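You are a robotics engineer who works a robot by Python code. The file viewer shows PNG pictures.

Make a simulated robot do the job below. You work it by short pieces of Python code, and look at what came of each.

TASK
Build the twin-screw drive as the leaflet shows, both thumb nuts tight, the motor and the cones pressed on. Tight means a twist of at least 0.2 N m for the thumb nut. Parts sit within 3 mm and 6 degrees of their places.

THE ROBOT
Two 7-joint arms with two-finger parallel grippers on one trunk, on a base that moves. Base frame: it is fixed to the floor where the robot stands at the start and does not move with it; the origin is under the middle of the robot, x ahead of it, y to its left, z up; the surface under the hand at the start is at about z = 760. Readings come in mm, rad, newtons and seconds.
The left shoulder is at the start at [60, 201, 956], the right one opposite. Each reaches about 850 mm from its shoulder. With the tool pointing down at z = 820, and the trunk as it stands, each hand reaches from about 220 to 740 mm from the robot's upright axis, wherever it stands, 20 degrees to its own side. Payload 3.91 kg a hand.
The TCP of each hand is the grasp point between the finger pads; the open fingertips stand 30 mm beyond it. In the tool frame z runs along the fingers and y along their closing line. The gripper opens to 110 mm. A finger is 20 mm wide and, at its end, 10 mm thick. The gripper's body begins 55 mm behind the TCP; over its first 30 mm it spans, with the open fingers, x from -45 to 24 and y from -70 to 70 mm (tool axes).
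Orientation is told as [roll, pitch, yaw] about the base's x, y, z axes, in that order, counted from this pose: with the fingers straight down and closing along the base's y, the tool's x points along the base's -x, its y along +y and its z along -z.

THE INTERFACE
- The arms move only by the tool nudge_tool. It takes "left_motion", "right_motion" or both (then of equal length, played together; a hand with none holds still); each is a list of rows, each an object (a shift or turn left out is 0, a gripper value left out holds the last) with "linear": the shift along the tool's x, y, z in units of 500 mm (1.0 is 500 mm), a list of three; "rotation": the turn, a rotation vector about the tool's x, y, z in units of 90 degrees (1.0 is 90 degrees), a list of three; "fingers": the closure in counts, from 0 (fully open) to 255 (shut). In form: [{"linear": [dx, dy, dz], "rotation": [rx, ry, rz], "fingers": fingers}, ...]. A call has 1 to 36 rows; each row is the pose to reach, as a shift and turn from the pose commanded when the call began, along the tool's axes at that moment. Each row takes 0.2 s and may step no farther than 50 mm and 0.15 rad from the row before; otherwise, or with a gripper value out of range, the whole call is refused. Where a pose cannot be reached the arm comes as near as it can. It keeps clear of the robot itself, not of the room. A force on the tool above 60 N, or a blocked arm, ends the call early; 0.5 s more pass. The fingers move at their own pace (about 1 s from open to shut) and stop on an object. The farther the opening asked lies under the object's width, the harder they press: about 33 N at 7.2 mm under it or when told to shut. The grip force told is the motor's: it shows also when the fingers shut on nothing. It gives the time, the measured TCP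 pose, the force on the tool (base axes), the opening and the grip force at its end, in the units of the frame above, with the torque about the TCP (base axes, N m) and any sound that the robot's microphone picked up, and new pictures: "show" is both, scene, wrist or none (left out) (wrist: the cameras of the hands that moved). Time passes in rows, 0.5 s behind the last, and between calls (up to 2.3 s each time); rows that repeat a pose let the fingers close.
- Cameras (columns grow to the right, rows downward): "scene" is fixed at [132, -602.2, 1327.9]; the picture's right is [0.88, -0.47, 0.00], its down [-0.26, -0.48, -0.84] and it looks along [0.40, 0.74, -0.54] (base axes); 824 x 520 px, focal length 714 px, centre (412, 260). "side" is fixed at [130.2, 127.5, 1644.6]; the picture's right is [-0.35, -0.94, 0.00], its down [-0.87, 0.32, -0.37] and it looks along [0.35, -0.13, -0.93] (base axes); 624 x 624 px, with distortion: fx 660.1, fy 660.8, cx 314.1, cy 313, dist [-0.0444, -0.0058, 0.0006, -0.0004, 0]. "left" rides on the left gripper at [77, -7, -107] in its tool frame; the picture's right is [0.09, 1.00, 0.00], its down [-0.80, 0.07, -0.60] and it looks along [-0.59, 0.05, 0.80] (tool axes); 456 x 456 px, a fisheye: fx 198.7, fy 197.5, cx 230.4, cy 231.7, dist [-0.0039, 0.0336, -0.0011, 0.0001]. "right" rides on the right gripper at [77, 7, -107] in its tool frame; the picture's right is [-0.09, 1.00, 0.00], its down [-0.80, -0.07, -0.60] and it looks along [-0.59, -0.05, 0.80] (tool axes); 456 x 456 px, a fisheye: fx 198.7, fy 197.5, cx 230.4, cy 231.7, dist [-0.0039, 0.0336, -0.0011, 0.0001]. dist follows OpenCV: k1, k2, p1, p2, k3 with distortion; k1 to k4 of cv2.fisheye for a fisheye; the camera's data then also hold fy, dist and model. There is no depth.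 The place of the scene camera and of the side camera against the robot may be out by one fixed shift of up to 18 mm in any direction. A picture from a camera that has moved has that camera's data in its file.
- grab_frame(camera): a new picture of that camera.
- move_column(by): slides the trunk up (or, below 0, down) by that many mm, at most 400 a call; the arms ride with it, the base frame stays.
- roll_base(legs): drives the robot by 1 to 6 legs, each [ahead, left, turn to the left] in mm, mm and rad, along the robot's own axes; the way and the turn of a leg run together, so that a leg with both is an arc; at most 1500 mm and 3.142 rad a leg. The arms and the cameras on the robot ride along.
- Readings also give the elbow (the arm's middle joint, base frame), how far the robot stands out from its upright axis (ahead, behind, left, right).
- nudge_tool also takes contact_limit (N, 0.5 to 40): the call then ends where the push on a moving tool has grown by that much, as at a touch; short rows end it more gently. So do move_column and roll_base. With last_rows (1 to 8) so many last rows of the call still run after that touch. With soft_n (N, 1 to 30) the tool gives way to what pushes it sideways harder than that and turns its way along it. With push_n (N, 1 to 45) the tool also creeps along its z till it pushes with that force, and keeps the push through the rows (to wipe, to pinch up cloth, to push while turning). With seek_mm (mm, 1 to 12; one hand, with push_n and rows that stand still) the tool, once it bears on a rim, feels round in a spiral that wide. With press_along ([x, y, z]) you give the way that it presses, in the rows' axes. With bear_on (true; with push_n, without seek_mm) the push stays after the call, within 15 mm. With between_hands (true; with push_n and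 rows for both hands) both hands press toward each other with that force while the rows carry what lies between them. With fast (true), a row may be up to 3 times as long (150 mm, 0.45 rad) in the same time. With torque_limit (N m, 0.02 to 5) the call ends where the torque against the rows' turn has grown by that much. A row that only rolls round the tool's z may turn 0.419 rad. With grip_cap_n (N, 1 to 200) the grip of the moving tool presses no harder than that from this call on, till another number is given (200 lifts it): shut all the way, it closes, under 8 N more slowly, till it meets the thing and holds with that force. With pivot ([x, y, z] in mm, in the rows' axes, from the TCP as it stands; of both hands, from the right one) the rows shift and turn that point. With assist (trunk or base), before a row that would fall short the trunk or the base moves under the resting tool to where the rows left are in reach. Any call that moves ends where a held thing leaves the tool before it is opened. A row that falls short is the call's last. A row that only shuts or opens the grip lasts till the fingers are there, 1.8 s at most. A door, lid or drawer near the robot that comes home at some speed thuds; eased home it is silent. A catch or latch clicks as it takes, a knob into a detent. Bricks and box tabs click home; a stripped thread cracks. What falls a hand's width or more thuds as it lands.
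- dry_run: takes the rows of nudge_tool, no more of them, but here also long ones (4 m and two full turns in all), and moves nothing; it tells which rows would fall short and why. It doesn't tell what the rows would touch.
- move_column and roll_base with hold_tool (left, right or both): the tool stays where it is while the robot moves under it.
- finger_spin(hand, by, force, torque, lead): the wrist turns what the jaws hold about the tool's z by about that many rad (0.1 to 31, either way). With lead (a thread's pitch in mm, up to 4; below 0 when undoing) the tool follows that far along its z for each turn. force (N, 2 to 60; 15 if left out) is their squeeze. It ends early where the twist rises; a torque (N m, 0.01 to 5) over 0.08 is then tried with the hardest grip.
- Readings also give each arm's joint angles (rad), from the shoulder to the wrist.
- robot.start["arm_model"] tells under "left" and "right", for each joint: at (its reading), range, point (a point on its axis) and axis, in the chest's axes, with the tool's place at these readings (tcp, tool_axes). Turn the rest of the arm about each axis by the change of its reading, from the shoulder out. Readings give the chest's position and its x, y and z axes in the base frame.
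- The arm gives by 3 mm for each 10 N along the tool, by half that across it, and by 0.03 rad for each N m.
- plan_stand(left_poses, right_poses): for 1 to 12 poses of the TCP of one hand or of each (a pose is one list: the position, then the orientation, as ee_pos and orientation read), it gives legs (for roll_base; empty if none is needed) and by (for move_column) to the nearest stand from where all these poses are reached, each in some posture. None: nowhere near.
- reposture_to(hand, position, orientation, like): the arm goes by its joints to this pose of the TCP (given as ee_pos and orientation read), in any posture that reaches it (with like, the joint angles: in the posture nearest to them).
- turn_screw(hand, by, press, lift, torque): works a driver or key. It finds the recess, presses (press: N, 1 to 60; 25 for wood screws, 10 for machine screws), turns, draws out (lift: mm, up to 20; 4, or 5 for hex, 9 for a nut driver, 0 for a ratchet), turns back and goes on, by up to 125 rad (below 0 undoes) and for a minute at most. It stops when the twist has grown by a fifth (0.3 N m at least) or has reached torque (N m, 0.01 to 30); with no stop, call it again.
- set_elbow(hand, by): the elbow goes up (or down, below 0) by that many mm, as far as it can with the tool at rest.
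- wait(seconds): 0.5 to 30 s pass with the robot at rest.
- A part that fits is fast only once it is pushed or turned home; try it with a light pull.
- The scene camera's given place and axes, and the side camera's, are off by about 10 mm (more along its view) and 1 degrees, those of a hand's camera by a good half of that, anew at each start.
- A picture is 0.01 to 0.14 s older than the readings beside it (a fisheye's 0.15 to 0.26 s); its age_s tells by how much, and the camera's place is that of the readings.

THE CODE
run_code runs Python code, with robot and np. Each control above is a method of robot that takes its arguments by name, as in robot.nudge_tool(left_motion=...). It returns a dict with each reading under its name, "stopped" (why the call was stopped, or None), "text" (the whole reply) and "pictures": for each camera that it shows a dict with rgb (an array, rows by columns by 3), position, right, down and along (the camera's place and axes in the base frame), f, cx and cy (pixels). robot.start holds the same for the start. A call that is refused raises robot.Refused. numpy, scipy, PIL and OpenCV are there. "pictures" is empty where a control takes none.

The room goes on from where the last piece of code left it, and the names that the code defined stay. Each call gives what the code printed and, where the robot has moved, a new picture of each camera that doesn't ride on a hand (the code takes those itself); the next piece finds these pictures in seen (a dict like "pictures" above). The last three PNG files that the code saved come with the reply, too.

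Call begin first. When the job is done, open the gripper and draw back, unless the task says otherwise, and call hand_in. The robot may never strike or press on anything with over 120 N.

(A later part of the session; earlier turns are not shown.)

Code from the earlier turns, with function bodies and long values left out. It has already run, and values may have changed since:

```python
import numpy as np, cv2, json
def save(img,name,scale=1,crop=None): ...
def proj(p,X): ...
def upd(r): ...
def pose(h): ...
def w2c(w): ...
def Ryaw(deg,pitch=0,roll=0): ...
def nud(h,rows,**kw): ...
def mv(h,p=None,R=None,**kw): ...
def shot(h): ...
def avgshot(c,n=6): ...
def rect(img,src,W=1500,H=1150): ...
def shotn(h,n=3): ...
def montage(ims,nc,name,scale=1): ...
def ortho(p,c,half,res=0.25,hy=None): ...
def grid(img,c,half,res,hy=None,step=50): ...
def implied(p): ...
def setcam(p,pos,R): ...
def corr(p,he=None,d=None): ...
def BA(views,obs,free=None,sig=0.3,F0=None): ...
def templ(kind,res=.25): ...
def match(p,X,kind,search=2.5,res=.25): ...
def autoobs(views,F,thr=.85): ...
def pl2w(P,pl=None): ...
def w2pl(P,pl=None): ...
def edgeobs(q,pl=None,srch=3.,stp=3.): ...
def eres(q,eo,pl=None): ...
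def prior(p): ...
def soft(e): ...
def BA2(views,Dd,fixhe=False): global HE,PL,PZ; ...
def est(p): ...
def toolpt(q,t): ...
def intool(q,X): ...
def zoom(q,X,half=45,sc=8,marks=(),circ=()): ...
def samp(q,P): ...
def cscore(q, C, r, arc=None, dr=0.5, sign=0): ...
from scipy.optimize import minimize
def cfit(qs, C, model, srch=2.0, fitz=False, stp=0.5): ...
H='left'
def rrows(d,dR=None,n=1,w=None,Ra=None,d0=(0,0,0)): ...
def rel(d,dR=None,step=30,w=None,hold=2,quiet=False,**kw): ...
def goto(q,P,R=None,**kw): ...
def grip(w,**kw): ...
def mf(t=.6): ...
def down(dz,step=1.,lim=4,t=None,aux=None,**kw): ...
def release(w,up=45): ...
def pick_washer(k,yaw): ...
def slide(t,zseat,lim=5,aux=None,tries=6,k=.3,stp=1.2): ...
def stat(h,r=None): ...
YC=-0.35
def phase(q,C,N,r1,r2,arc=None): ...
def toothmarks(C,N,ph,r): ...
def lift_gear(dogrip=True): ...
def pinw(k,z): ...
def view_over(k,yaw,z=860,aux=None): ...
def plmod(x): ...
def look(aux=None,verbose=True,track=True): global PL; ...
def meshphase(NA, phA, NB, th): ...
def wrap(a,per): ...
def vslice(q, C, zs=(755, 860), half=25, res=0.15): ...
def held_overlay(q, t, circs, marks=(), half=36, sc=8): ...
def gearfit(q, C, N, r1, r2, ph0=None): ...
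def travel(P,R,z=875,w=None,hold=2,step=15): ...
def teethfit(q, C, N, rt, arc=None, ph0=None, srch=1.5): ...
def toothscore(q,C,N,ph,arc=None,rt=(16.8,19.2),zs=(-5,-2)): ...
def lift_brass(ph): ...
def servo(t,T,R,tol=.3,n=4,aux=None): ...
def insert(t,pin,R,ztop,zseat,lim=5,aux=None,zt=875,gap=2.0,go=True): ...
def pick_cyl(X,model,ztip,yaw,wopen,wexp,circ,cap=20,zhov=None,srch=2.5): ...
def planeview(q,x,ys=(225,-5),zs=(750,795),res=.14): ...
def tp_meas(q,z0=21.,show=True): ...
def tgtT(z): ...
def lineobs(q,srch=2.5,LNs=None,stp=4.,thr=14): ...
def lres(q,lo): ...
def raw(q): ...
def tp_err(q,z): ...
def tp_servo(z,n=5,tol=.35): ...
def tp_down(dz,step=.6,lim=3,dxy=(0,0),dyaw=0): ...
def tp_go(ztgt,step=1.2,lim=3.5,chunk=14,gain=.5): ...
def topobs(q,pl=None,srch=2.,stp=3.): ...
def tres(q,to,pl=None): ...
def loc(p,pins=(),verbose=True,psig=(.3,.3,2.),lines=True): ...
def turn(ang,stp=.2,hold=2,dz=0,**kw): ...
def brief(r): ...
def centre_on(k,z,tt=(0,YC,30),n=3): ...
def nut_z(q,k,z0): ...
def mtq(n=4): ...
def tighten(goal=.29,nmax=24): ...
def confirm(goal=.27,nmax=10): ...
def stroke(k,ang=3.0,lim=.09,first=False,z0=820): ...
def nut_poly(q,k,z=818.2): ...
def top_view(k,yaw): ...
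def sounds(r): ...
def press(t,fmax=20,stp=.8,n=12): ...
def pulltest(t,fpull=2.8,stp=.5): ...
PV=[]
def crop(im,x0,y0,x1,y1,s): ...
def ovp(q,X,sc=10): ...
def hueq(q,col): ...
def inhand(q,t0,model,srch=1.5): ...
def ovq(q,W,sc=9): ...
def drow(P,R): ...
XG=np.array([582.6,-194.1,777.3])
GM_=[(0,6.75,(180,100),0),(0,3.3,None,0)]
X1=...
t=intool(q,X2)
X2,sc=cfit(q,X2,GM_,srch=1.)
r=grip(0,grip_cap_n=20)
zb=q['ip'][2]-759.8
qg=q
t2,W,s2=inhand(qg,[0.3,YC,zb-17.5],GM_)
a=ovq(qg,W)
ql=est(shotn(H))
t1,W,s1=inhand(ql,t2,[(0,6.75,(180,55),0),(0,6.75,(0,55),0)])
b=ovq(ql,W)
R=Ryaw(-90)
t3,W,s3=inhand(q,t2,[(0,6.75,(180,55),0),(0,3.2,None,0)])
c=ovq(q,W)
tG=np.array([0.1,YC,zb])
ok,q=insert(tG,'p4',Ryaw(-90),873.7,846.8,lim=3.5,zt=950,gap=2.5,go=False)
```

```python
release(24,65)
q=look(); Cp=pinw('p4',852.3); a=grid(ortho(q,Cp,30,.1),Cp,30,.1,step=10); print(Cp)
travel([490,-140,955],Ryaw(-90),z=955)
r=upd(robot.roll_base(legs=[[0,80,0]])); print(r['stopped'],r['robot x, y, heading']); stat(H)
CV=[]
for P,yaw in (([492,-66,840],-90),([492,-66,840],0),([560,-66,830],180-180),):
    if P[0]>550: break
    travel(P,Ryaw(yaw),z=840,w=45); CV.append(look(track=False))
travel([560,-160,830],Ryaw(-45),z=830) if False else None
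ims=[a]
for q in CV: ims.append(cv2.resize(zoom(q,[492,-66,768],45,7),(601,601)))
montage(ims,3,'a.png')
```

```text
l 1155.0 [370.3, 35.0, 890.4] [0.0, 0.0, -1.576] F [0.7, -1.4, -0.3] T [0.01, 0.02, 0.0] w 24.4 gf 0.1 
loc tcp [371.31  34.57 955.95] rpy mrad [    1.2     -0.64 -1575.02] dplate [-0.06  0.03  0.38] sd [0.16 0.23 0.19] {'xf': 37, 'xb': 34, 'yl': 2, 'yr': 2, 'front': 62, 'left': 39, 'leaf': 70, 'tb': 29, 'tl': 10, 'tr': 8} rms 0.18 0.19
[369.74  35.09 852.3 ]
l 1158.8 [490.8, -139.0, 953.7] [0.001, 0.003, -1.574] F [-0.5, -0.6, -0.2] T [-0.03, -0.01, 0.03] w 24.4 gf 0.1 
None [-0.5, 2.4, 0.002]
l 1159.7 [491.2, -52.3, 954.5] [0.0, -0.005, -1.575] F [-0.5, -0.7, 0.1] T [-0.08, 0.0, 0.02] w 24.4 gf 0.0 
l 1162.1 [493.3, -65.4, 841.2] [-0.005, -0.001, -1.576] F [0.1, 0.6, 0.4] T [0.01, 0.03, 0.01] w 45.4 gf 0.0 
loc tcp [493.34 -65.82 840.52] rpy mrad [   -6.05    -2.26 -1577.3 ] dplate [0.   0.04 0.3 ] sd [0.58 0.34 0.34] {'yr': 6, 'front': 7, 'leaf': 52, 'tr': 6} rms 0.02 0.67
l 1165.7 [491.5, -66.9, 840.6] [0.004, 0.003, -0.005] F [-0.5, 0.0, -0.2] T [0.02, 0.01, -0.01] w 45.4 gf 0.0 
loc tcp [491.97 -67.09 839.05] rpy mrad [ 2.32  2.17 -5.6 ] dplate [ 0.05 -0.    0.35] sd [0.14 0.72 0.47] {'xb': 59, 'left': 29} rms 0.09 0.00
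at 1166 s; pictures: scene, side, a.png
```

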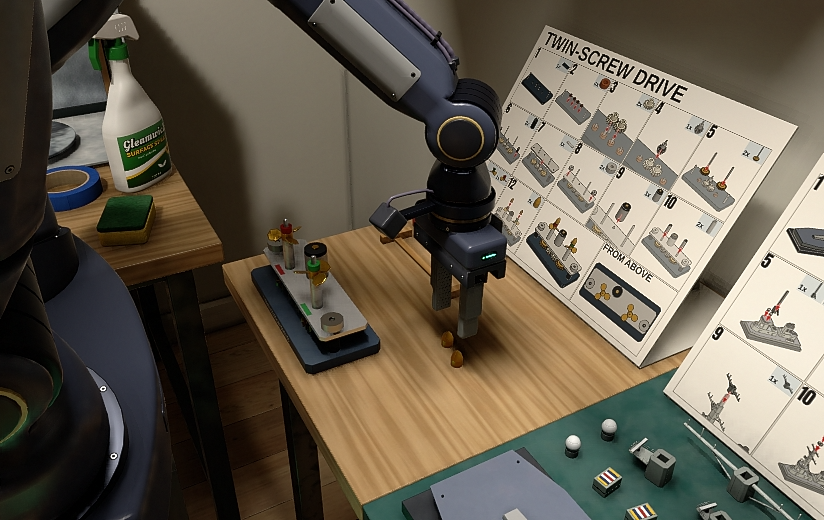

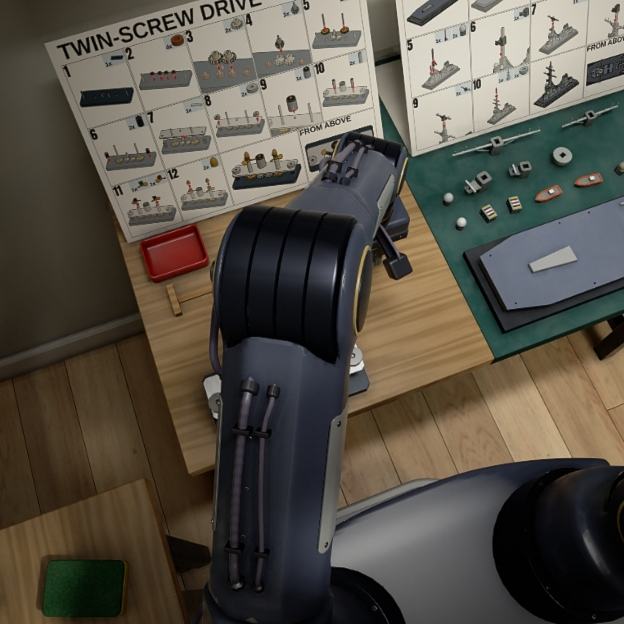

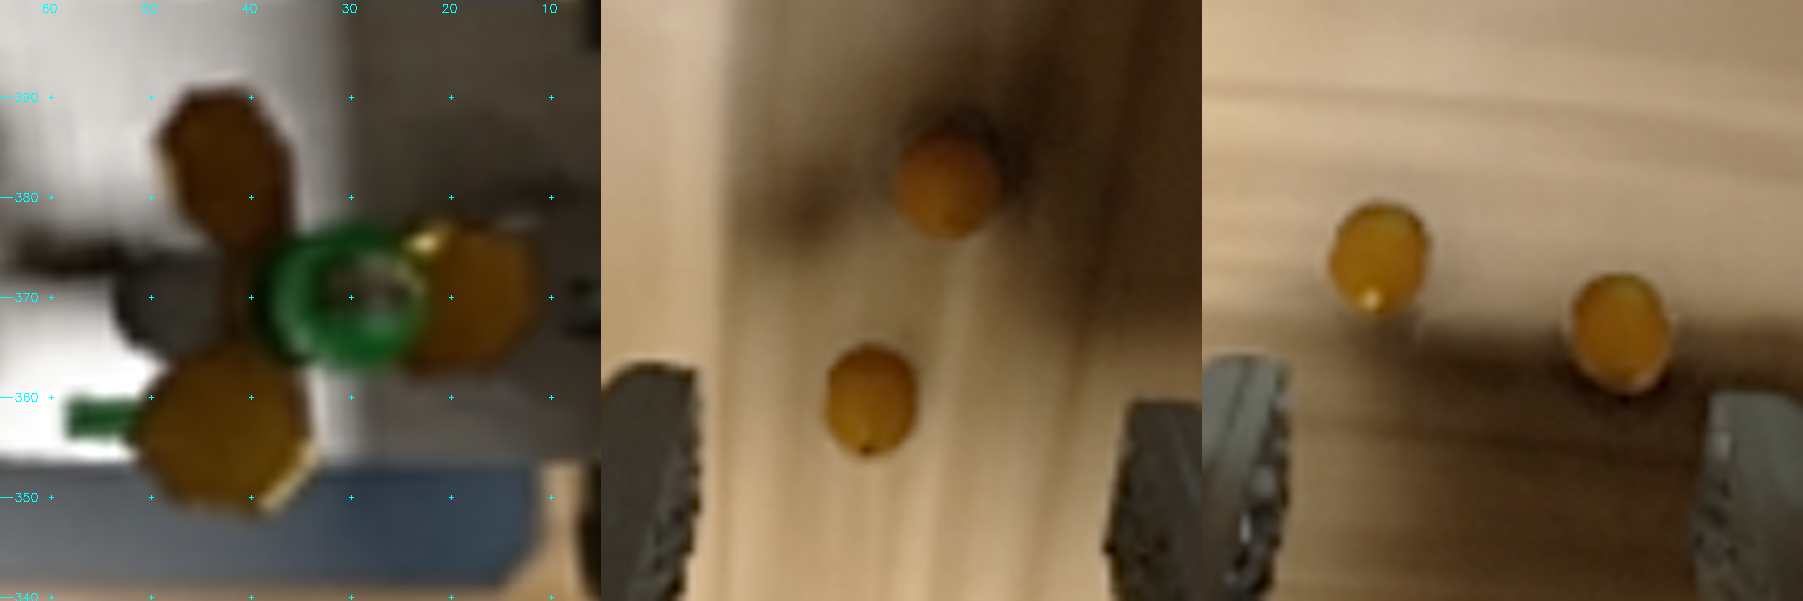

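```python
travel([545,-190,815],Ryaw(0),z=840) if False else None
travel([520,-185,815],Ryaw(0),z=840); CV.append(look(track=False))
obs=[]
for q in CV: 
    pass
q=CV[-1]
C1=np.array([496,-49,759.8]); C2=np.array([488,-84,759.8])
ims=[vslice(q,C2,(748,792),14,.08),vslice(q,C1,(748,792),14,.08),vslice(PV[1],C2,(748,792),14,.08),vslice(PV[1],C1,(748,792),14,.08)]
montage(ims,4,'a.png')
im=avgshot('scene',8); montage([crop(im,430,322,475,375,12),crop(im,520,180,565,233,12)],2,'b.png')
save(cv2.resize(q['rgb'],None,fx=2,fy=2),'c.png')
```

```text
l 1167.9 [517.8, -186.9, 813.6] [-0.006, 0.001, 0.001] F [-0.8, -0.2, 0.0] T [-0.02, -0.02, 0.01] w 45.4 gf 0.0 
loc tcp [ 518.14 -185.94  813.92] rpy mrad [-6.94  0.51  2.22] dplate [0. 0. 0.] sd [0.93 0.82 0.7 ] {} rms 0.00 0.00
at 1168 s; pictures: scene, side, a.png, b.png, c.png
```

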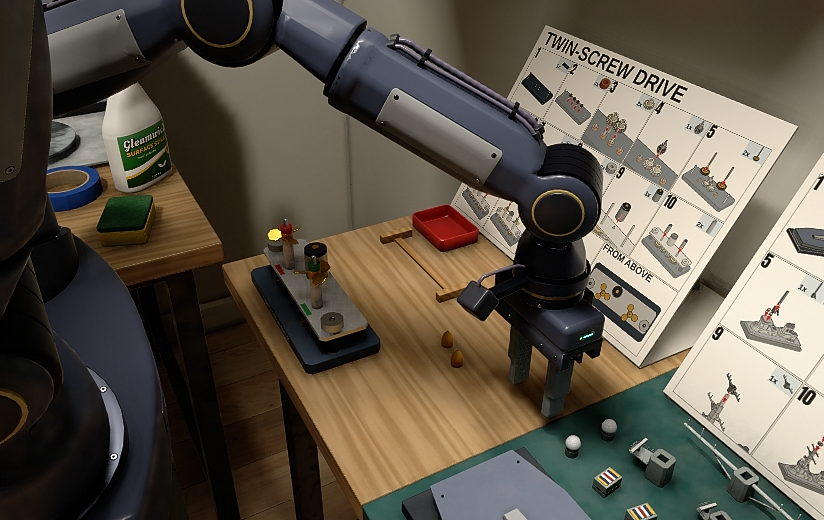

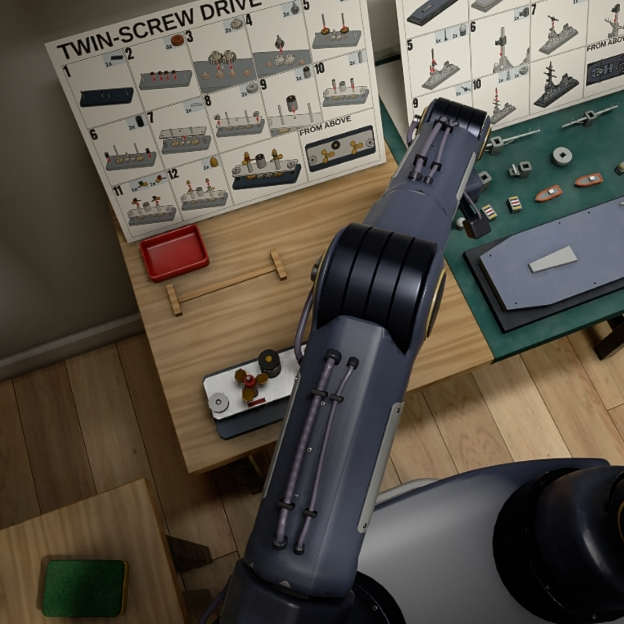

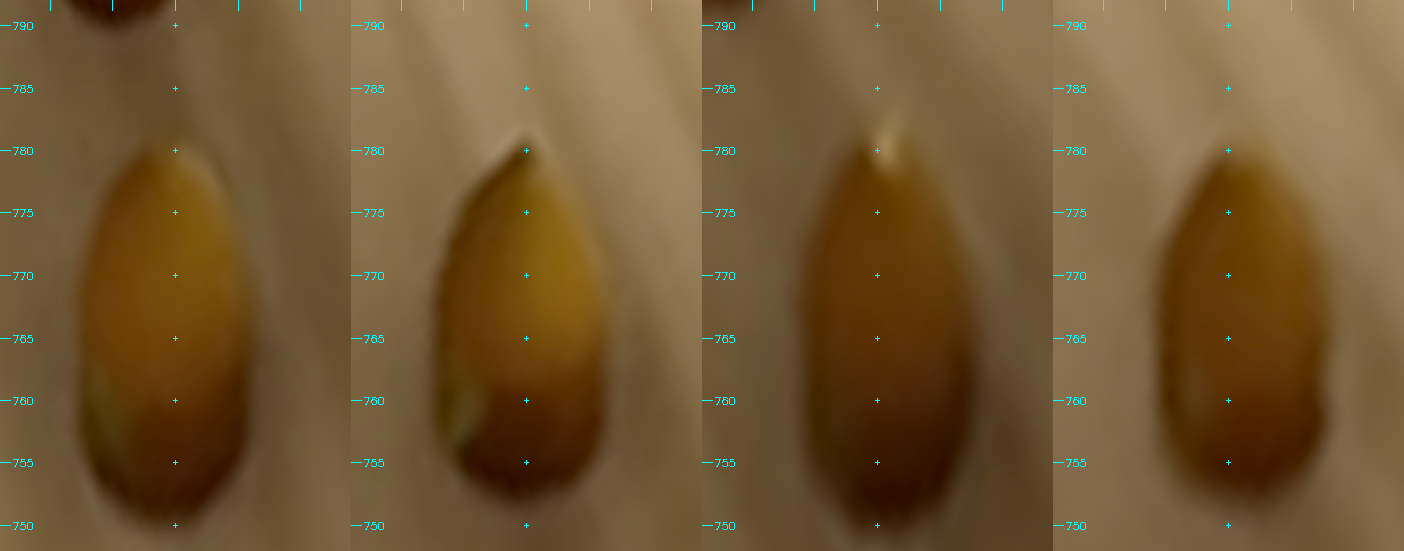

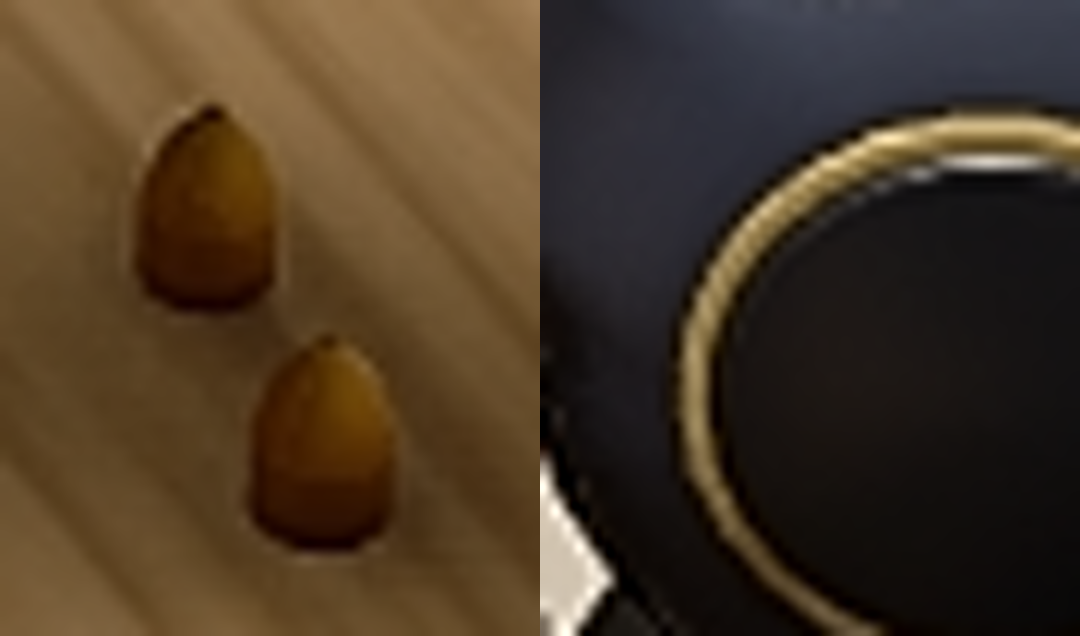

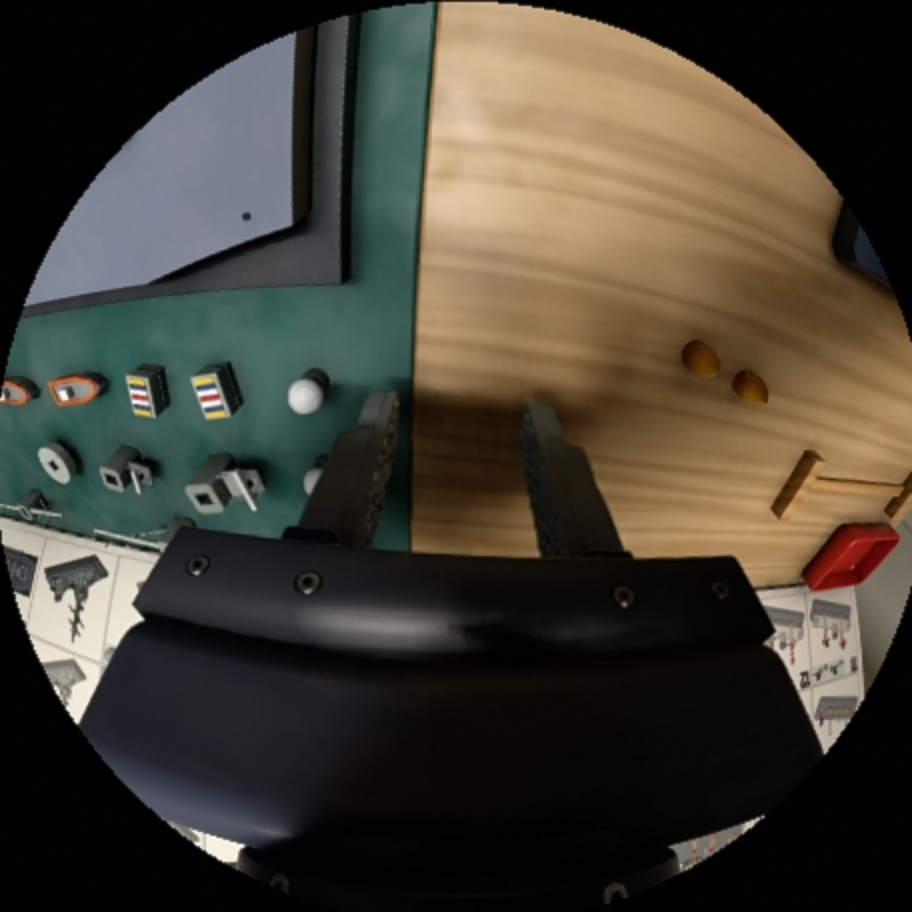

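```python
def coneprof(r=6.75,h0=7.5,h=21.,p=2.0):
    zs=np.r_[0,np.linspace(h0,h,12)]; return [(z,r*(1-(max(z-h0,0)/(h-h0))**p)) for z in zs]
def conehull(q,B,prof,Rm=np.eye(3),n=60):
    th=np.linspace(0,2*np.pi,40,endpoint=False)
    P=np.vstack([np.c_[rr*np.cos(th),rr*np.sin(th),z+0*th] for z,rr in prof])@Rm.T+np.array(B)
    uv=proj(q,P); from scipy.spatial import ConvexHull
    hv=uv[ConvexHull(uv).vertices]; hv=np.vstack([hv,hv[:1]]); s=np.r_[0,np.cumsum(np.linalg.norm(np.diff(hv,axis=0),axis=1))]
    ss=np.linspace(0,s[-1],n,endpoint=False); U=np.c_[np.interp(ss,s,hv[:,0]),np.interp(ss,s,hv[:,1])]
    T=np.roll(U,-1,0)-np.roll(U,1,0); N=np.c_[T[:,1],-T[:,0]]; N/=np.linalg.norm(N,axis=1)[:,None]
    if ((U-U.mean(0))*N).sum()<0: N=-N
    return U,N
def satim(q):
    if '_s' not in q:
        a=q['rgb'].astype(np.float32)+3; q['_s']=(np.log(a[...,0]+6)-np.log(a[...,2]+6)).astype(np.float32)
    return q['_s']
def silscore(q,B,prof,mode='rgb',vert=False):
    U,N=conehull(q,B,prof); im=q.setdefault('_f',q['rgb'].astype(np.float32)) if mode=='rgb' else satim(q)[...,None]
    if vert: k=abs(N[:,1])>.6; U,N=U[k],N[k]
    g=lambda W: cv2.remap(im,W[None,:,0].astype(np.float32),W[None,:,1].astype(np.float32),cv2.INTER_CUBIC)[0].reshape(len(W),-1)
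    i,o=g(U-.6*N),g(U+.6*N)
    if mode=='rgb': return np.sqrt(np.linalg.norm(np.sqrt(np.clip(i,0,None)+8)-np.sqrt(np.clip(o,0,None)+8),axis=1)+.2).mean()
    return (i-o).mean()
def conefit(qs,B,prof,srch=2,**kw):
    qs=qs if isinstance(qs,list) else [qs]; B=np.array(B,float)
    f=lambda d:-sum(silscore(q,B+[d[0],d[1],0],prof,**kw) for q in qs)
    g=np.arange(-srch,srch+.01,.5); b=min((f([a,c]),a,c) for a in g for c in g); x0=np.array(b[1:])
    s=minimize(f,x0,method='Nelder-Mead',options=dict(initial_simplex=np.vstack([x0,x0+.3*np.eye(2)]),xatol=.02,fatol=1e-4))
    return B+[*s.x,0],-s.fun/len(qs)
def ovc(q,B,prof,half=22,sc=12):
    X=np.array(B)+[0,0,9]; a=zoom(q,X,half,sc); u,v=proj(q,X)[0]; x0=int(round(u))-half; y0=int(round(v))-half
    U,N=conehull(q,B,prof,n=36)
    for w in np.vstack([U,proj(q,np.array(B)+[0,0,prof[-1][0]])]): cv2.circle(a,tuple(int(round(t)) for t in ((w-[x0,y0]+.5)*sc-.5)),1,(0,255,0),-1)
    return a
VW=CV+[PV[1]]
Bs={}
for i,q in enumerate(VW):
    for k,C in (('c1',C1),('c2',C2)): Bs[i,k]=conefit(q,C,coneprof())[0]
def tot(x): return -sum(silscore(VW[i],B+[0,0,0],coneprof(*x)) for (i,k),B in Bs.items())
for it in range(2):
    s=minimize(tot,[6.75,7.5,21,2],method='Nelder-Mead',options=dict(initial_simplex=np.vstack([[6.75,7.5,21,2],[6.75,7.5,21,2]+np.diag([.3,1.5,1,.4])]),xatol=.03)); print(s.x,s.fun); CP=coneprof(*s.x)
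    for (i,k),B in Bs.items(): Bs[i,k]=conefit(VW[i],B,CP,srch=1)[0]
print(Bs)
montage([ovc(VW[i],Bs[i,k],CP,18,10) for k in ('c1','c2') for i in range(4)],4,'a.png')
```

```text
[ 6.75  7.5  21.    2.  ] -14.364951133728027
[ 6.75  7.5  21.    2.  ] -14.366170883178711
{(0, 'c1'): array([496.45, -48.83, 759.8 ]), (0, 'c2'): array([488.18, -83.35, 759.8 ]), (1, 'c1'): array([496.53, -49.09, 759.8 ]), (1, 'c2'): array([487.62, -83.97, 759.8 ]), (2, 'c1'): array([495.24, -49.41, 759.8 ]), (2, 'c2'): array([487.13, -83.86, 759.8 ]), (3, 'c1'): array([496.75, -49.82, 759.8 ]), (3, 'c2'): array([488.48, -84.45, 759.8 ])}
at 1168 s; pictures: a.png
```

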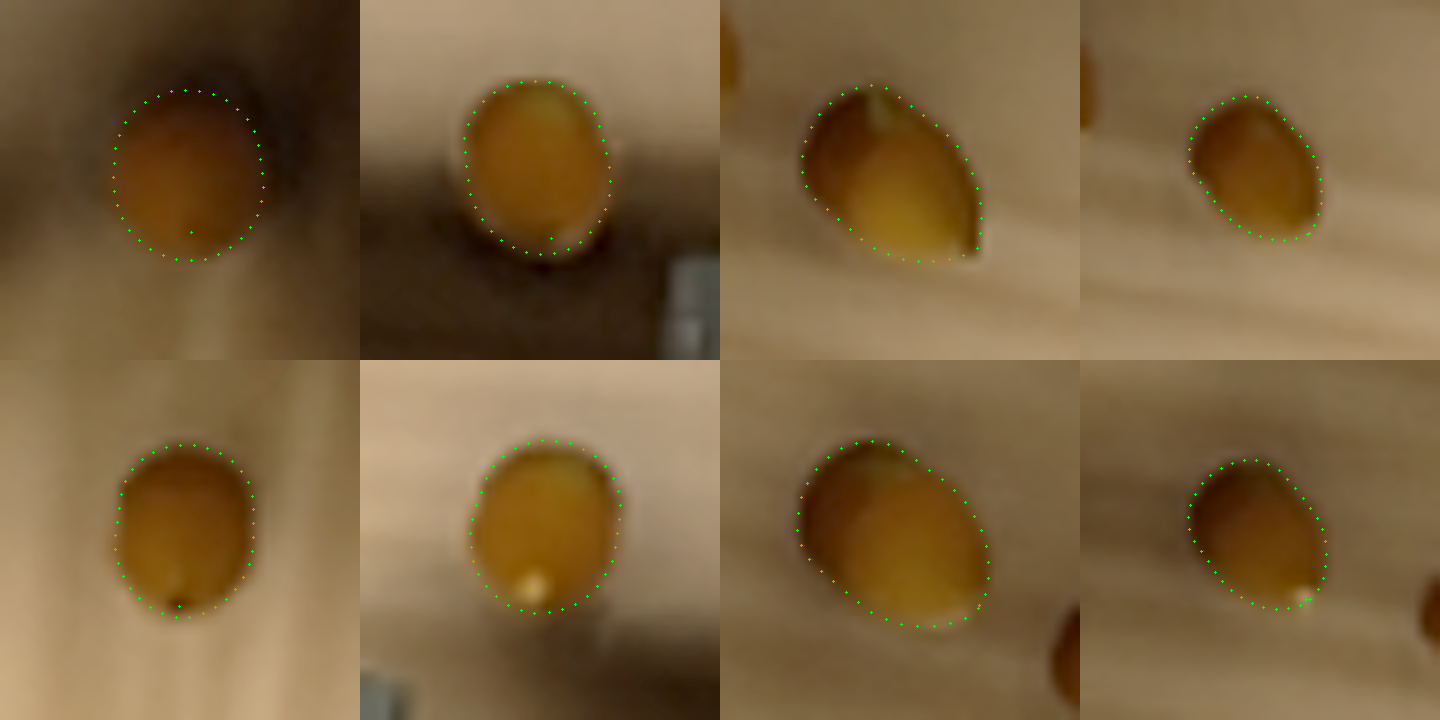

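```python
def cone_down(B,yaw):
    R=Ryaw(yaw); travel([B[0],B[1],822],R,z=max(850,min(pose(H)[0][2],965)),w=28)
    q=look(track=False); B1,sc=conefit(q,B,CP,srch=1.5); print(B1,sc); a=ovc(q,B1,CP)
    if np.linalg.norm(B1-B)>1.8: B1=B
    r=goto(q,B1*[1,1,0]+[0,0,795]-R@[0,YC,0],R,step=6,contact_limit=2); assert not r['stopped']
    q=look(track=False); B2,sc=conefit(q,B1,CP,srch=1.5); t=intool(q,B2); print(B2,t,sc); b=ovc(q,B2,CP)
    r=rel(q['iR']@[t[0]*.8,(t[1]-YC)*.8,0]+[0,0,791.6-q['ip'][2]],step=1,contact_limit=2)
    q=look(track=False); B3,sc=conefit(q,B2,CP,srch=1.5); t=intool(q,B3); print(B3,t,sc)
    montage([a,b,ovc(q,B3,CP)],3,'b.png'); return q,B3
q,B=cone_down(np.array([487.9,-83.7,759.8]),-90)
```

```text
l 1172.8 [487.7, -80.5, 821.3] [-0.002, 0.001, -1.565] F [-0.2, -0.8, 0.3] T [-0.01, -0.02, -0.04] w 28.1 gf 0.2 
loc tcp [489.05 -81.06 821.38] rpy mrad [   -1.12     0.07 -1564.81] dplate [0.   0.16 0.52] sd [0.64 0.34 0.4 ] {'yr': 6, 'front': 4, 'leaf': 44, 'tr': 5} rms 0.02 1.09
[488.22 -82.68 759.8 ] 1.162544846534729
l 1174.4 [488.1, -84.3, 795.3] [0.0, 0.0, -1.574] F [-0.2, -0.3, -0.1] T [0.03, 0.0, -0.02] w 28.1 gf 0.1 
loc tcp [488.62 -84.14 795.83] rpy mrad [   -0.89    -1.26 -1574.63] dplate [0.   0.   0.14] sd [0.66 0.34 0.38] {'yr': 8, 'front': 2, 'leaf': 32, 'tr': 10} rms 0.02 0.22
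[488.75 -83.53 759.8 ] [ 0.66  0.16 36.03] 1.2698771953582764
l 1176.0 [487.8, -84.2, 792.9] [0.001, 0.0, -1.574] F [-0.1, 0.5, 0.2] T [0.0, -0.01, -0.04] w 28.1 gf 0.1 
loc tcp [488.59 -84.16 792.39] rpy mrad [    0.04    -0.72 -1574.43] dplate [0.   0.07 0.36] sd [0.66 0.35 0.36] {'yr': 8, 'front': 2, 'leaf': 30, 'tr': 11} rms 0.01 0.22
[488.23 -83.05 759.8 ] [ 1.12 -0.36 32.59] 1.2197151184082031
at 1176 s; pictures: scene, side, b.png
```

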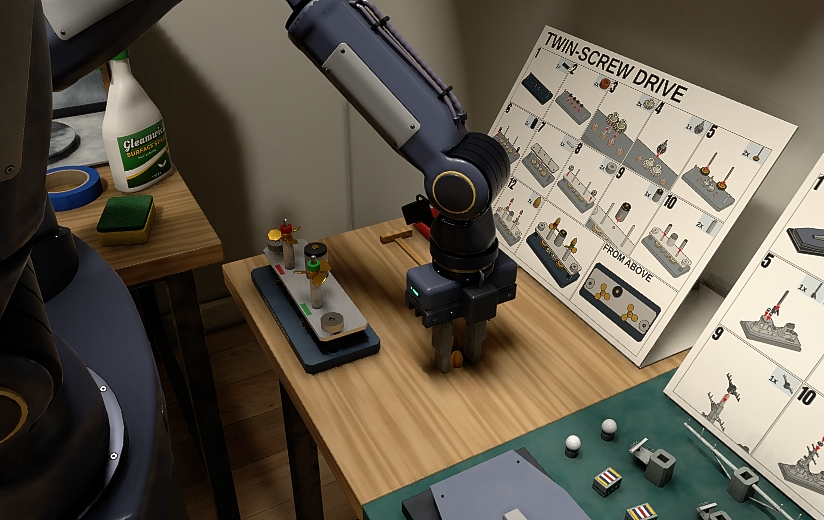

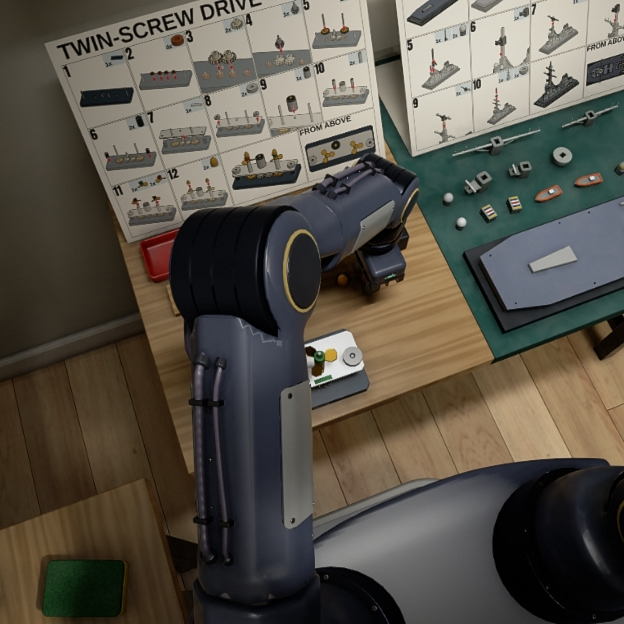

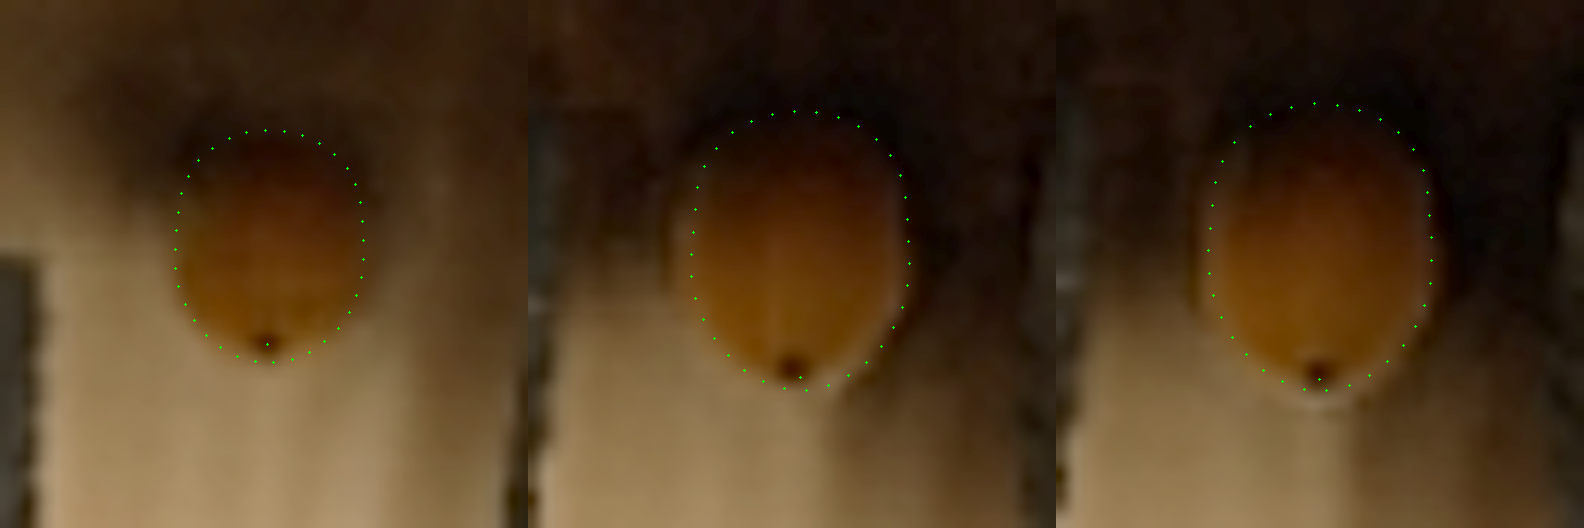

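```python
r=rel(q['iR']@[1.0,0,0]+[0,0,-.9],step=1,contact_limit=2)
q0=look(track=False)
r=grip(0,grip_cap_n=32); q=look(track=False); zb=q['ip'][2]-759.8; qg=q; print(zb)
assert abs(r['left_width']-13)<1.5
CP=coneprof(7.0,7.5,21.,2.)
B0,sc=conefit(q0,B,CP,srch=1.); print(intool(q0,B0),intool(q,B0))
Bg,sc=conefit(q,B0,CP,srch=1.,vert=True); tg=intool(q,Bg); print(tg); a=ovc(q,Bg,CP)
rel([0,0,12],step=6,hold=0,quiet=True); rel([0,0,45],hold=1)
ql=est(shotn(H)); Bl,sc=conefit(ql,toolpt(ql,[tg[0],YC,zb]),CP,srch=1.,vert=True); print(intool(ql,Bl)); b=ovc(ql,Bl,CP)
tC=np.array([tg[0],YC,zb]); R=Ryaw(-90)
travel(pinw('p4',873.7)+[0,0,10]-R@tC,R,z=950)
q=look(); Bh,sc=conefit(q,toolpt(q,tC),CP,srch=1.,vert=True); print(intool(q,Bh)); c=ovc(q,Bh,CP)
montage([a,b,c],3,'b.png'); save(cv2.resize(q['rgb'],None,fx=2,fy=2),'a.png')
```

```text
l 1177.0 [488.1, -82.6, 790.6] [0.001, 0.0, -1.574] F [-0.2, -0.5, 0.3] T [-0.02, -0.01, 0.03] w 28.1 gf 0.0 
loc tcp [488.48 -82.45 790.59] rpy mrad [    0.22    -0.74 -1574.45] dplate [0.   0.11 0.47] sd [0.68 0.35 0.4 ] {'yr': 8, 'front': 2, 'leaf': 30, 'tr': 13} rms 0.02 0.16
l 1177.8 [487.8, -82.7, 790.8] [0.006, -0.002, -1.575] F [0.6, 0.7, -0.2] T [-0.02, 0.0, 0.02] w 12.4 gf 33.0 
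loc tcp [489.01 -83.01 790.7 ] rpy mrad [    5.49    -2.35 -1576.15] dplate [-0.   -0.03  0.18] sd [0.71 0.35 0.43] {'yr': 8, 'front': 1, 'leaf': 30, 'tr': 11} rms 0.02 0.20
30.897256973643152
[-0.94 -0.33 30.79] [-0.34 -1.03 30.89]
[-0.83 -0.03 30.9 ]
l 1179.7 [487.6, -83.6, 846.3] [0.006, -0.002, -1.575] F [-0.8, 0.4, 0.8] T [0.01, -0.01, -0.03] w 12.4 gf 33.1 
[-0.68 -0.45 30.9 ]
l 1184.5 [370.7, 37.3, 914.5] [-0.002, 0.005, -1.566] F [-0.6, -0.1, -0.1] T [-0.03, 0.0, 0.01] w 12.4 gf 33.4 
loc tcp [371.46  37.78 914.84] rpy mrad [   -2.88     3.8  -1566.  ] dplate [-0.07 -0.03 -0.66] sd [0.13 0.23 0.19] {'xf': 51, 'xb': 33, 'yl': 2, 'yr': 1, 'front': 53, 'leaf': 58, 'tb': 26, 'tl': 7} rms 0.13 0.09
[-0.02 -0.27 30.9 ]
at 1185 s; pictures: scene, side, b.png, a.png
```

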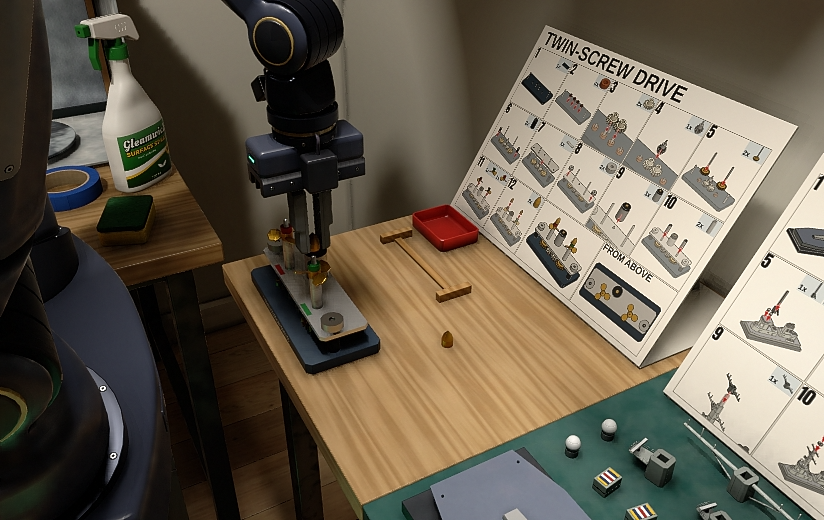

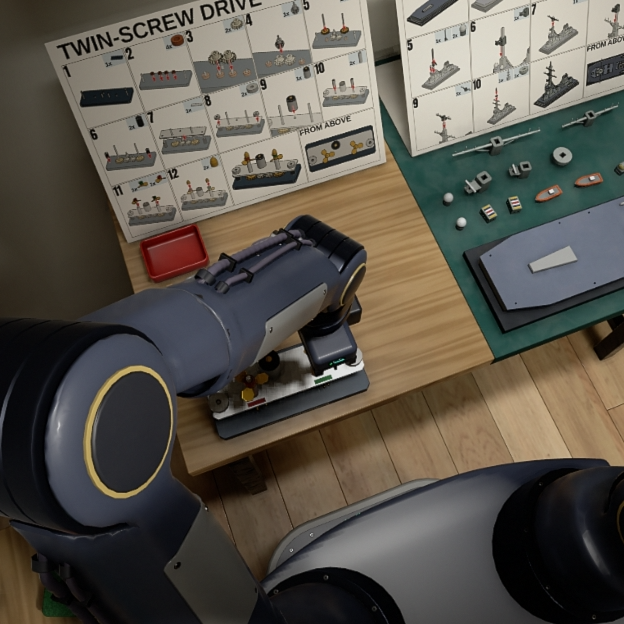

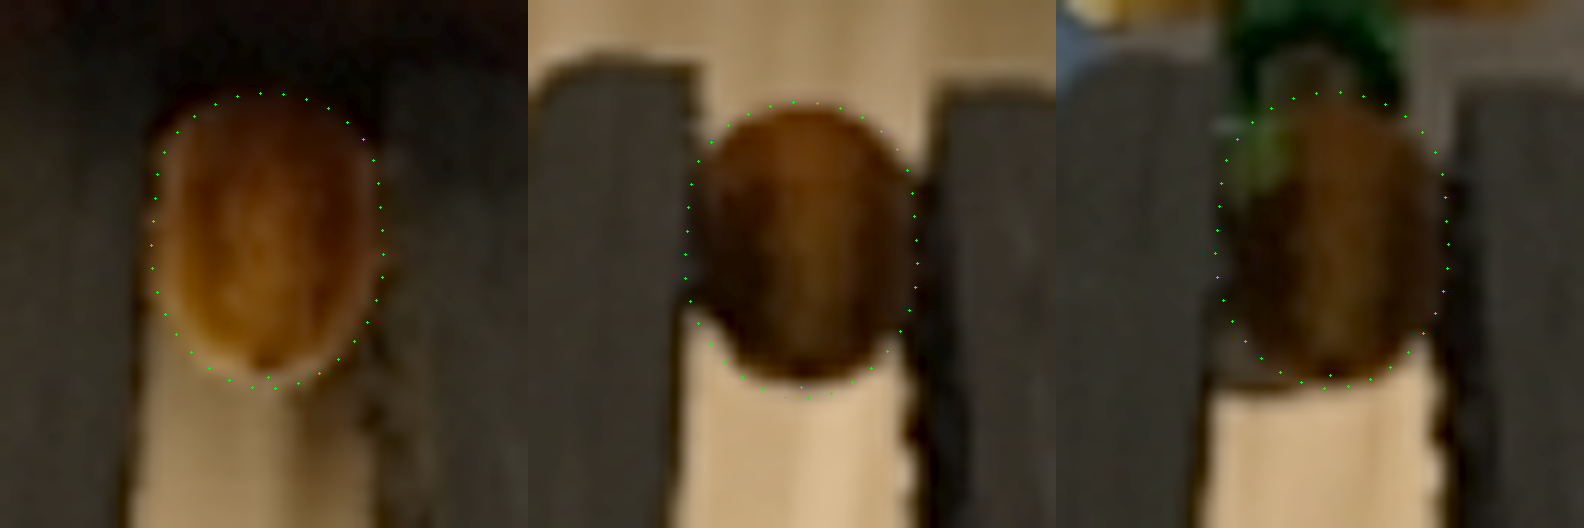

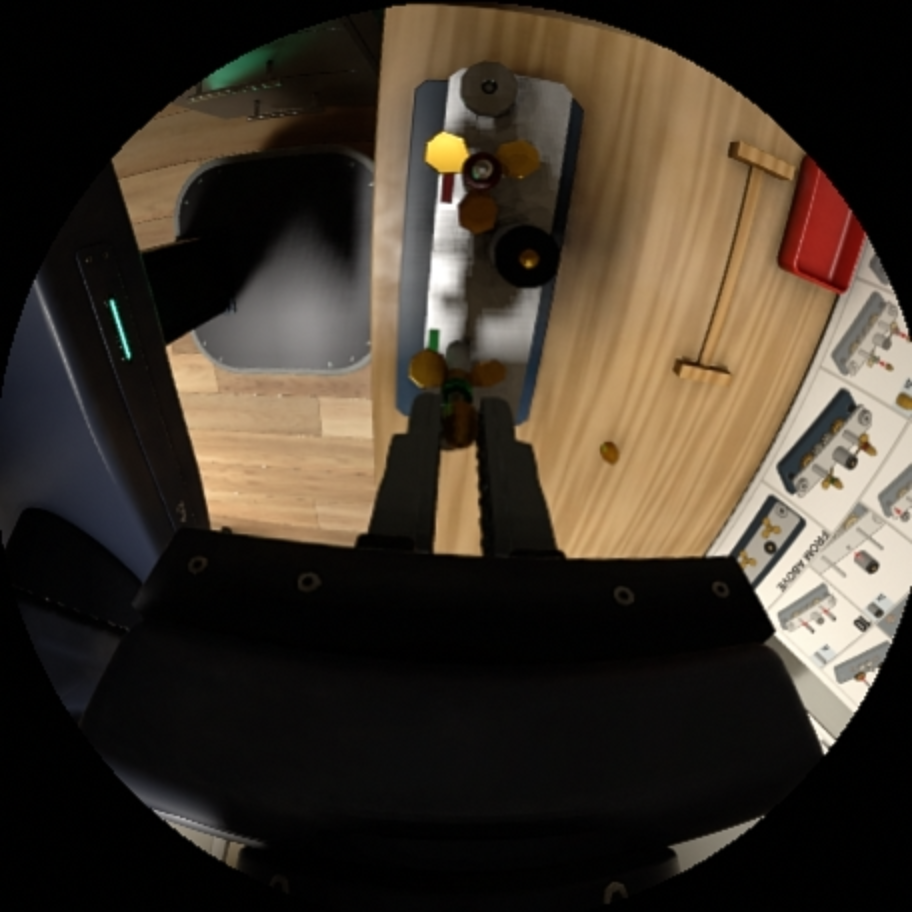

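```python
tC=np.array([-0.3,YC,zb]); R=Ryaw(-90)
T4=lambda: pl2w([-0.2,-46.3,876.2]).reshape(-1)[:3]
print(T4(),pinw('p4',876.2))
q=servo(tC,T4,R,tol=.35,n=4)
r,q=down(7,.7,3.5,t=tC); print(sounds(r))
save(zoom(q,toolpt(q,tC),40,8),'b.png')
```

```text
[369.43  34.77 876.2 ] [369.63  35.07 876.2 ]
 servo err [-1.61 -2.69 -7.94] rot mrad [-3.71 -2.94 -4.14] sd [0.13 0.24 0.2 ]
 servo err [ 0.44 -1.01 -0.17] rot mrad [-0.08  3.22 -2.43] sd [0.12 0.24 0.19]
 servo err [-0.52 -0.32  0.61] rot mrad [-0.2   3.78 -4.39] sd [0.11 0.23 0.17]
 servo err [-0.35 -0.34  0.43] rot mrad [-0.31  3.71 -4.19] sd [0.11 0.22 0.17]
 servo err [ 0.08  0.82 -0.19] rot mrad [-0.31  3.16 -4.28] sd [0.11 0.22 0.18]
 ->tcp [369.87  33.71 900.81] F [ 0.28  0.22 -0.28] T [0.0, -0.02, 0.02] w 12.4 pt(plate) [ -0.05 -47.42 869.91]
[]
at 1190 s; pictures: scene, side, b.png
```

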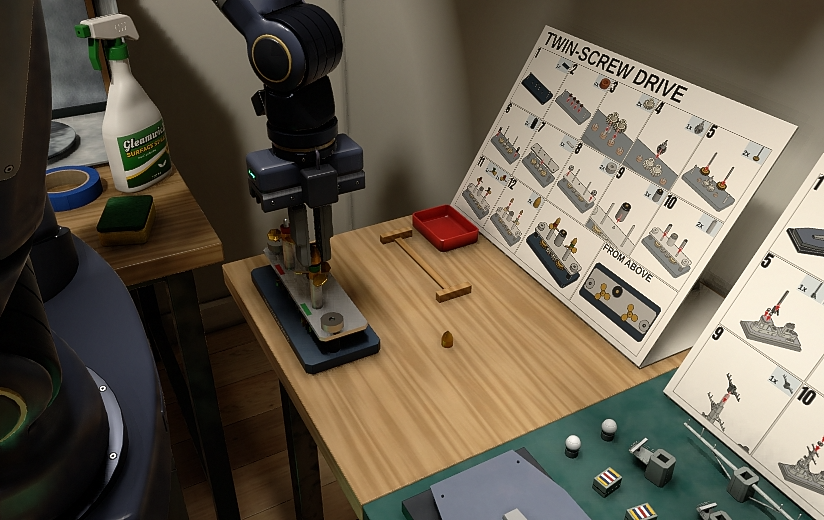

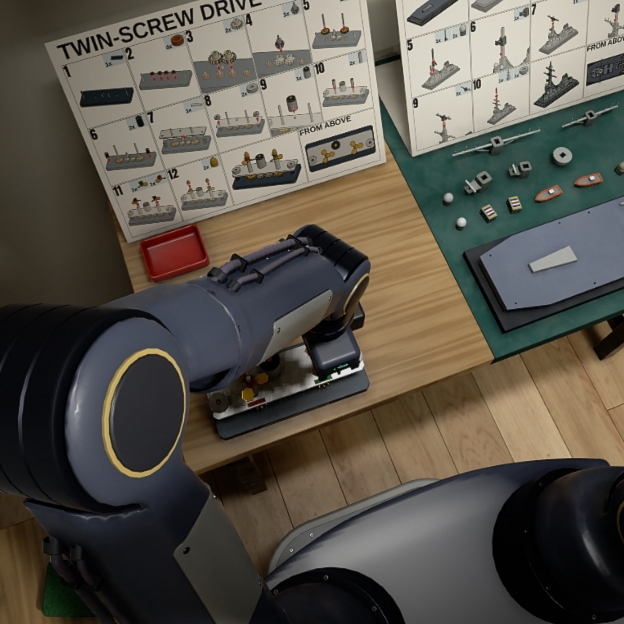

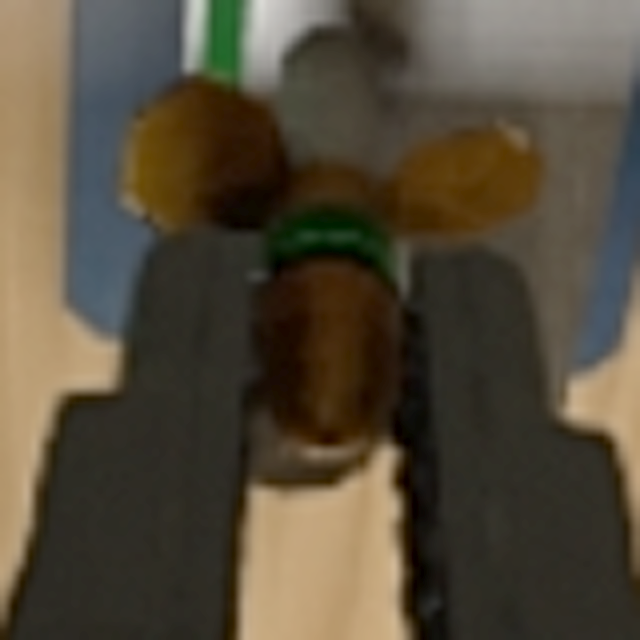

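```python
rel([0,0.6,0],hold=1,quiet=True)
q=press(tC,fmax=15,stp=.8,n=14)
save(zoom(q,toolpt(q,tC),40,8),'b.png')
```

```text
z 869.04 [  0.43 -46.53] F [-0.16 -0.34  0.02] w 12.4 []
 z 867.36 [  0.49 -46.6 ] F [ 0.05  0.08 -0.28] w 12.4 []
 z 866.70 [  0.39 -46.81] F [0.   0.02 0.17] w 12.4 []
 z 867.17 [ -0.5  -46.14] F [0.5  1.17 2.07] w 12.4 ['heard: snap']
 z 867.31 [ -0.45 -46.07] F [0.52 0.63 4.64] w 12.4 []
 z 867.25 [ -0.37 -46.18] F [-0.05  1.09  7.  ] w 12.4 []
 z 867.10 [ -0.27 -46.31] F [-0.87  0.86 10.17] w 12.4 []
 z 867.03 [ -0.55 -46.3 ] F [-0.14  1.07 11.93] w 12.4 []
 z 867.05 [ -0.54 -46.35] F [-0.07  0.96 11.7 ] w 12.4 []
 z 866.95 [  0.06 -46.09] F [-1.    1.05 14.73] w 12.4 []
 z 866.90 [  0.26 -46.39] F [-1.66  2.19 18.25] w 12.4 []
at 1199 s; pictures: scene, side, b.png
```

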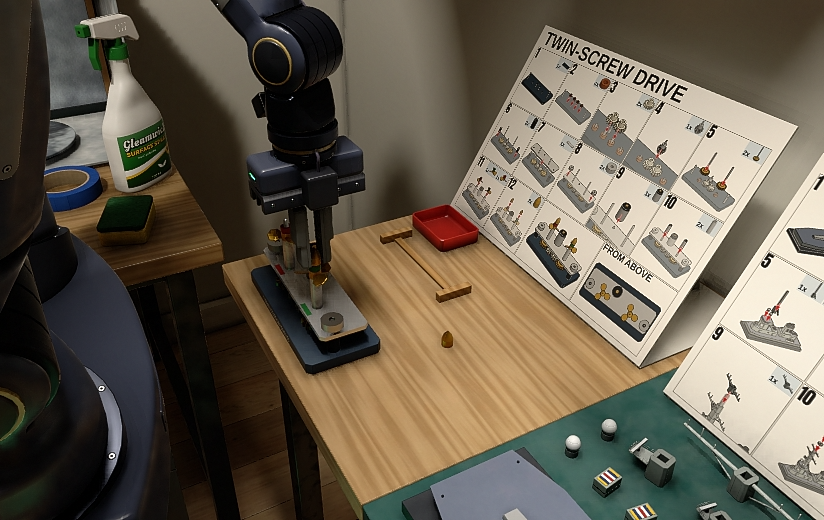

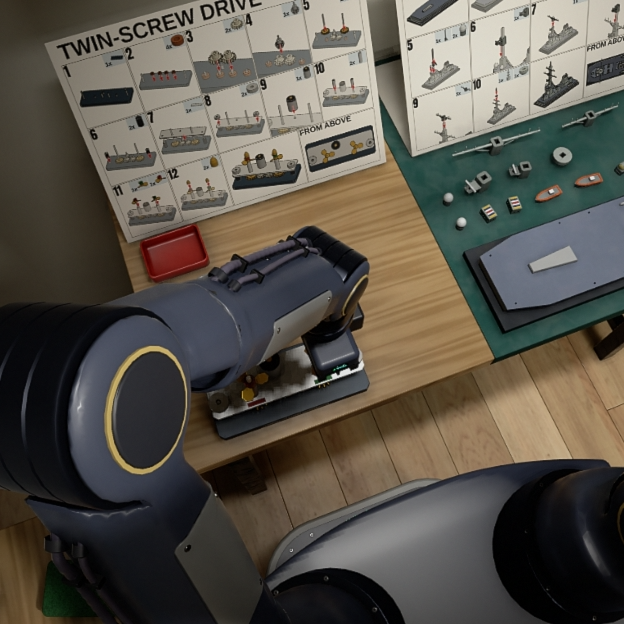

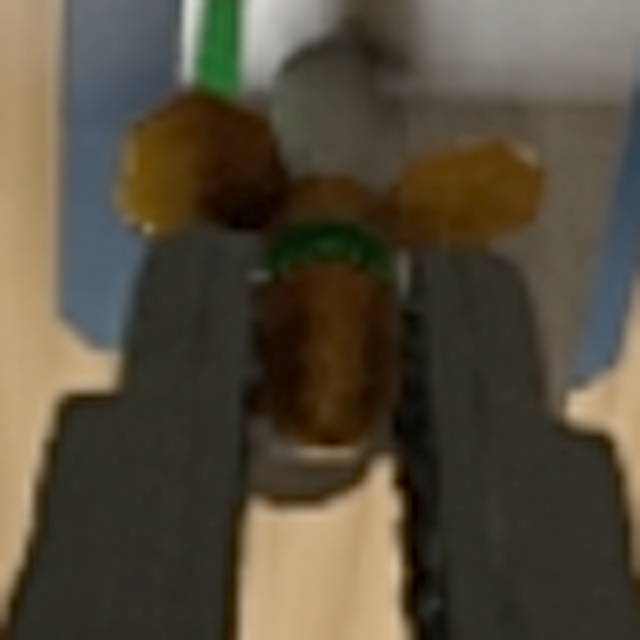

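```python
q=pulltest(tC,fpull=2.5)
release(24,65)
q=look(); save(zoom(q,pinw('p4',865),35,9),'b.png')
```

```text
z 866.92 F [-0.04  0.46  3.8 ] []
 z 867.05 F [ 0.   -0.57  1.37] []
 z 867.04 F [-0.1  -0.25  1.61] []
 z 867.01 F [0.2  0.03 1.86] []
 z 867.04 F [ 0.41 -0.2   1.71] []
 z 867.15 F [ 0.19  0.28 -1.31] []
 z 868.21 F [-0.34 -0.1  -0.88] ['heard: pop']
 z 868.78 F [-0.24  0.42 -0.3 ] []
 z 869.18 F [-0.32  0.1  -0.53] []
 z 869.35 F [ 0.1   0.07 -0.54] []
 back z 869.73 [-0.01 -0.18 -0.23]
l 1209.3 [369.4, 34.8, 901.3] [0.004, 0.0, -1.565] F [0.7, -0.5, -0.3] T [-0.02, 0.0, 0.01] w 23.6 gf 0.1 
loc tcp [370.06  35.13 966.17] rpy mrad [    3.03     0.8  -1566.63] dplate [-0.03  0.08  0.47] sd [0.18 0.25 0.23] {'xf': 37, 'xb': 27, 'yl': 2, 'yr': 2, 'front': 53, 'left': 49, 'leaf': 70, 'tb': 28, 'tl': 9, 'tr': 7} rms 0.23 0.26
at 1211 s; pictures: scene, side, b.png
```

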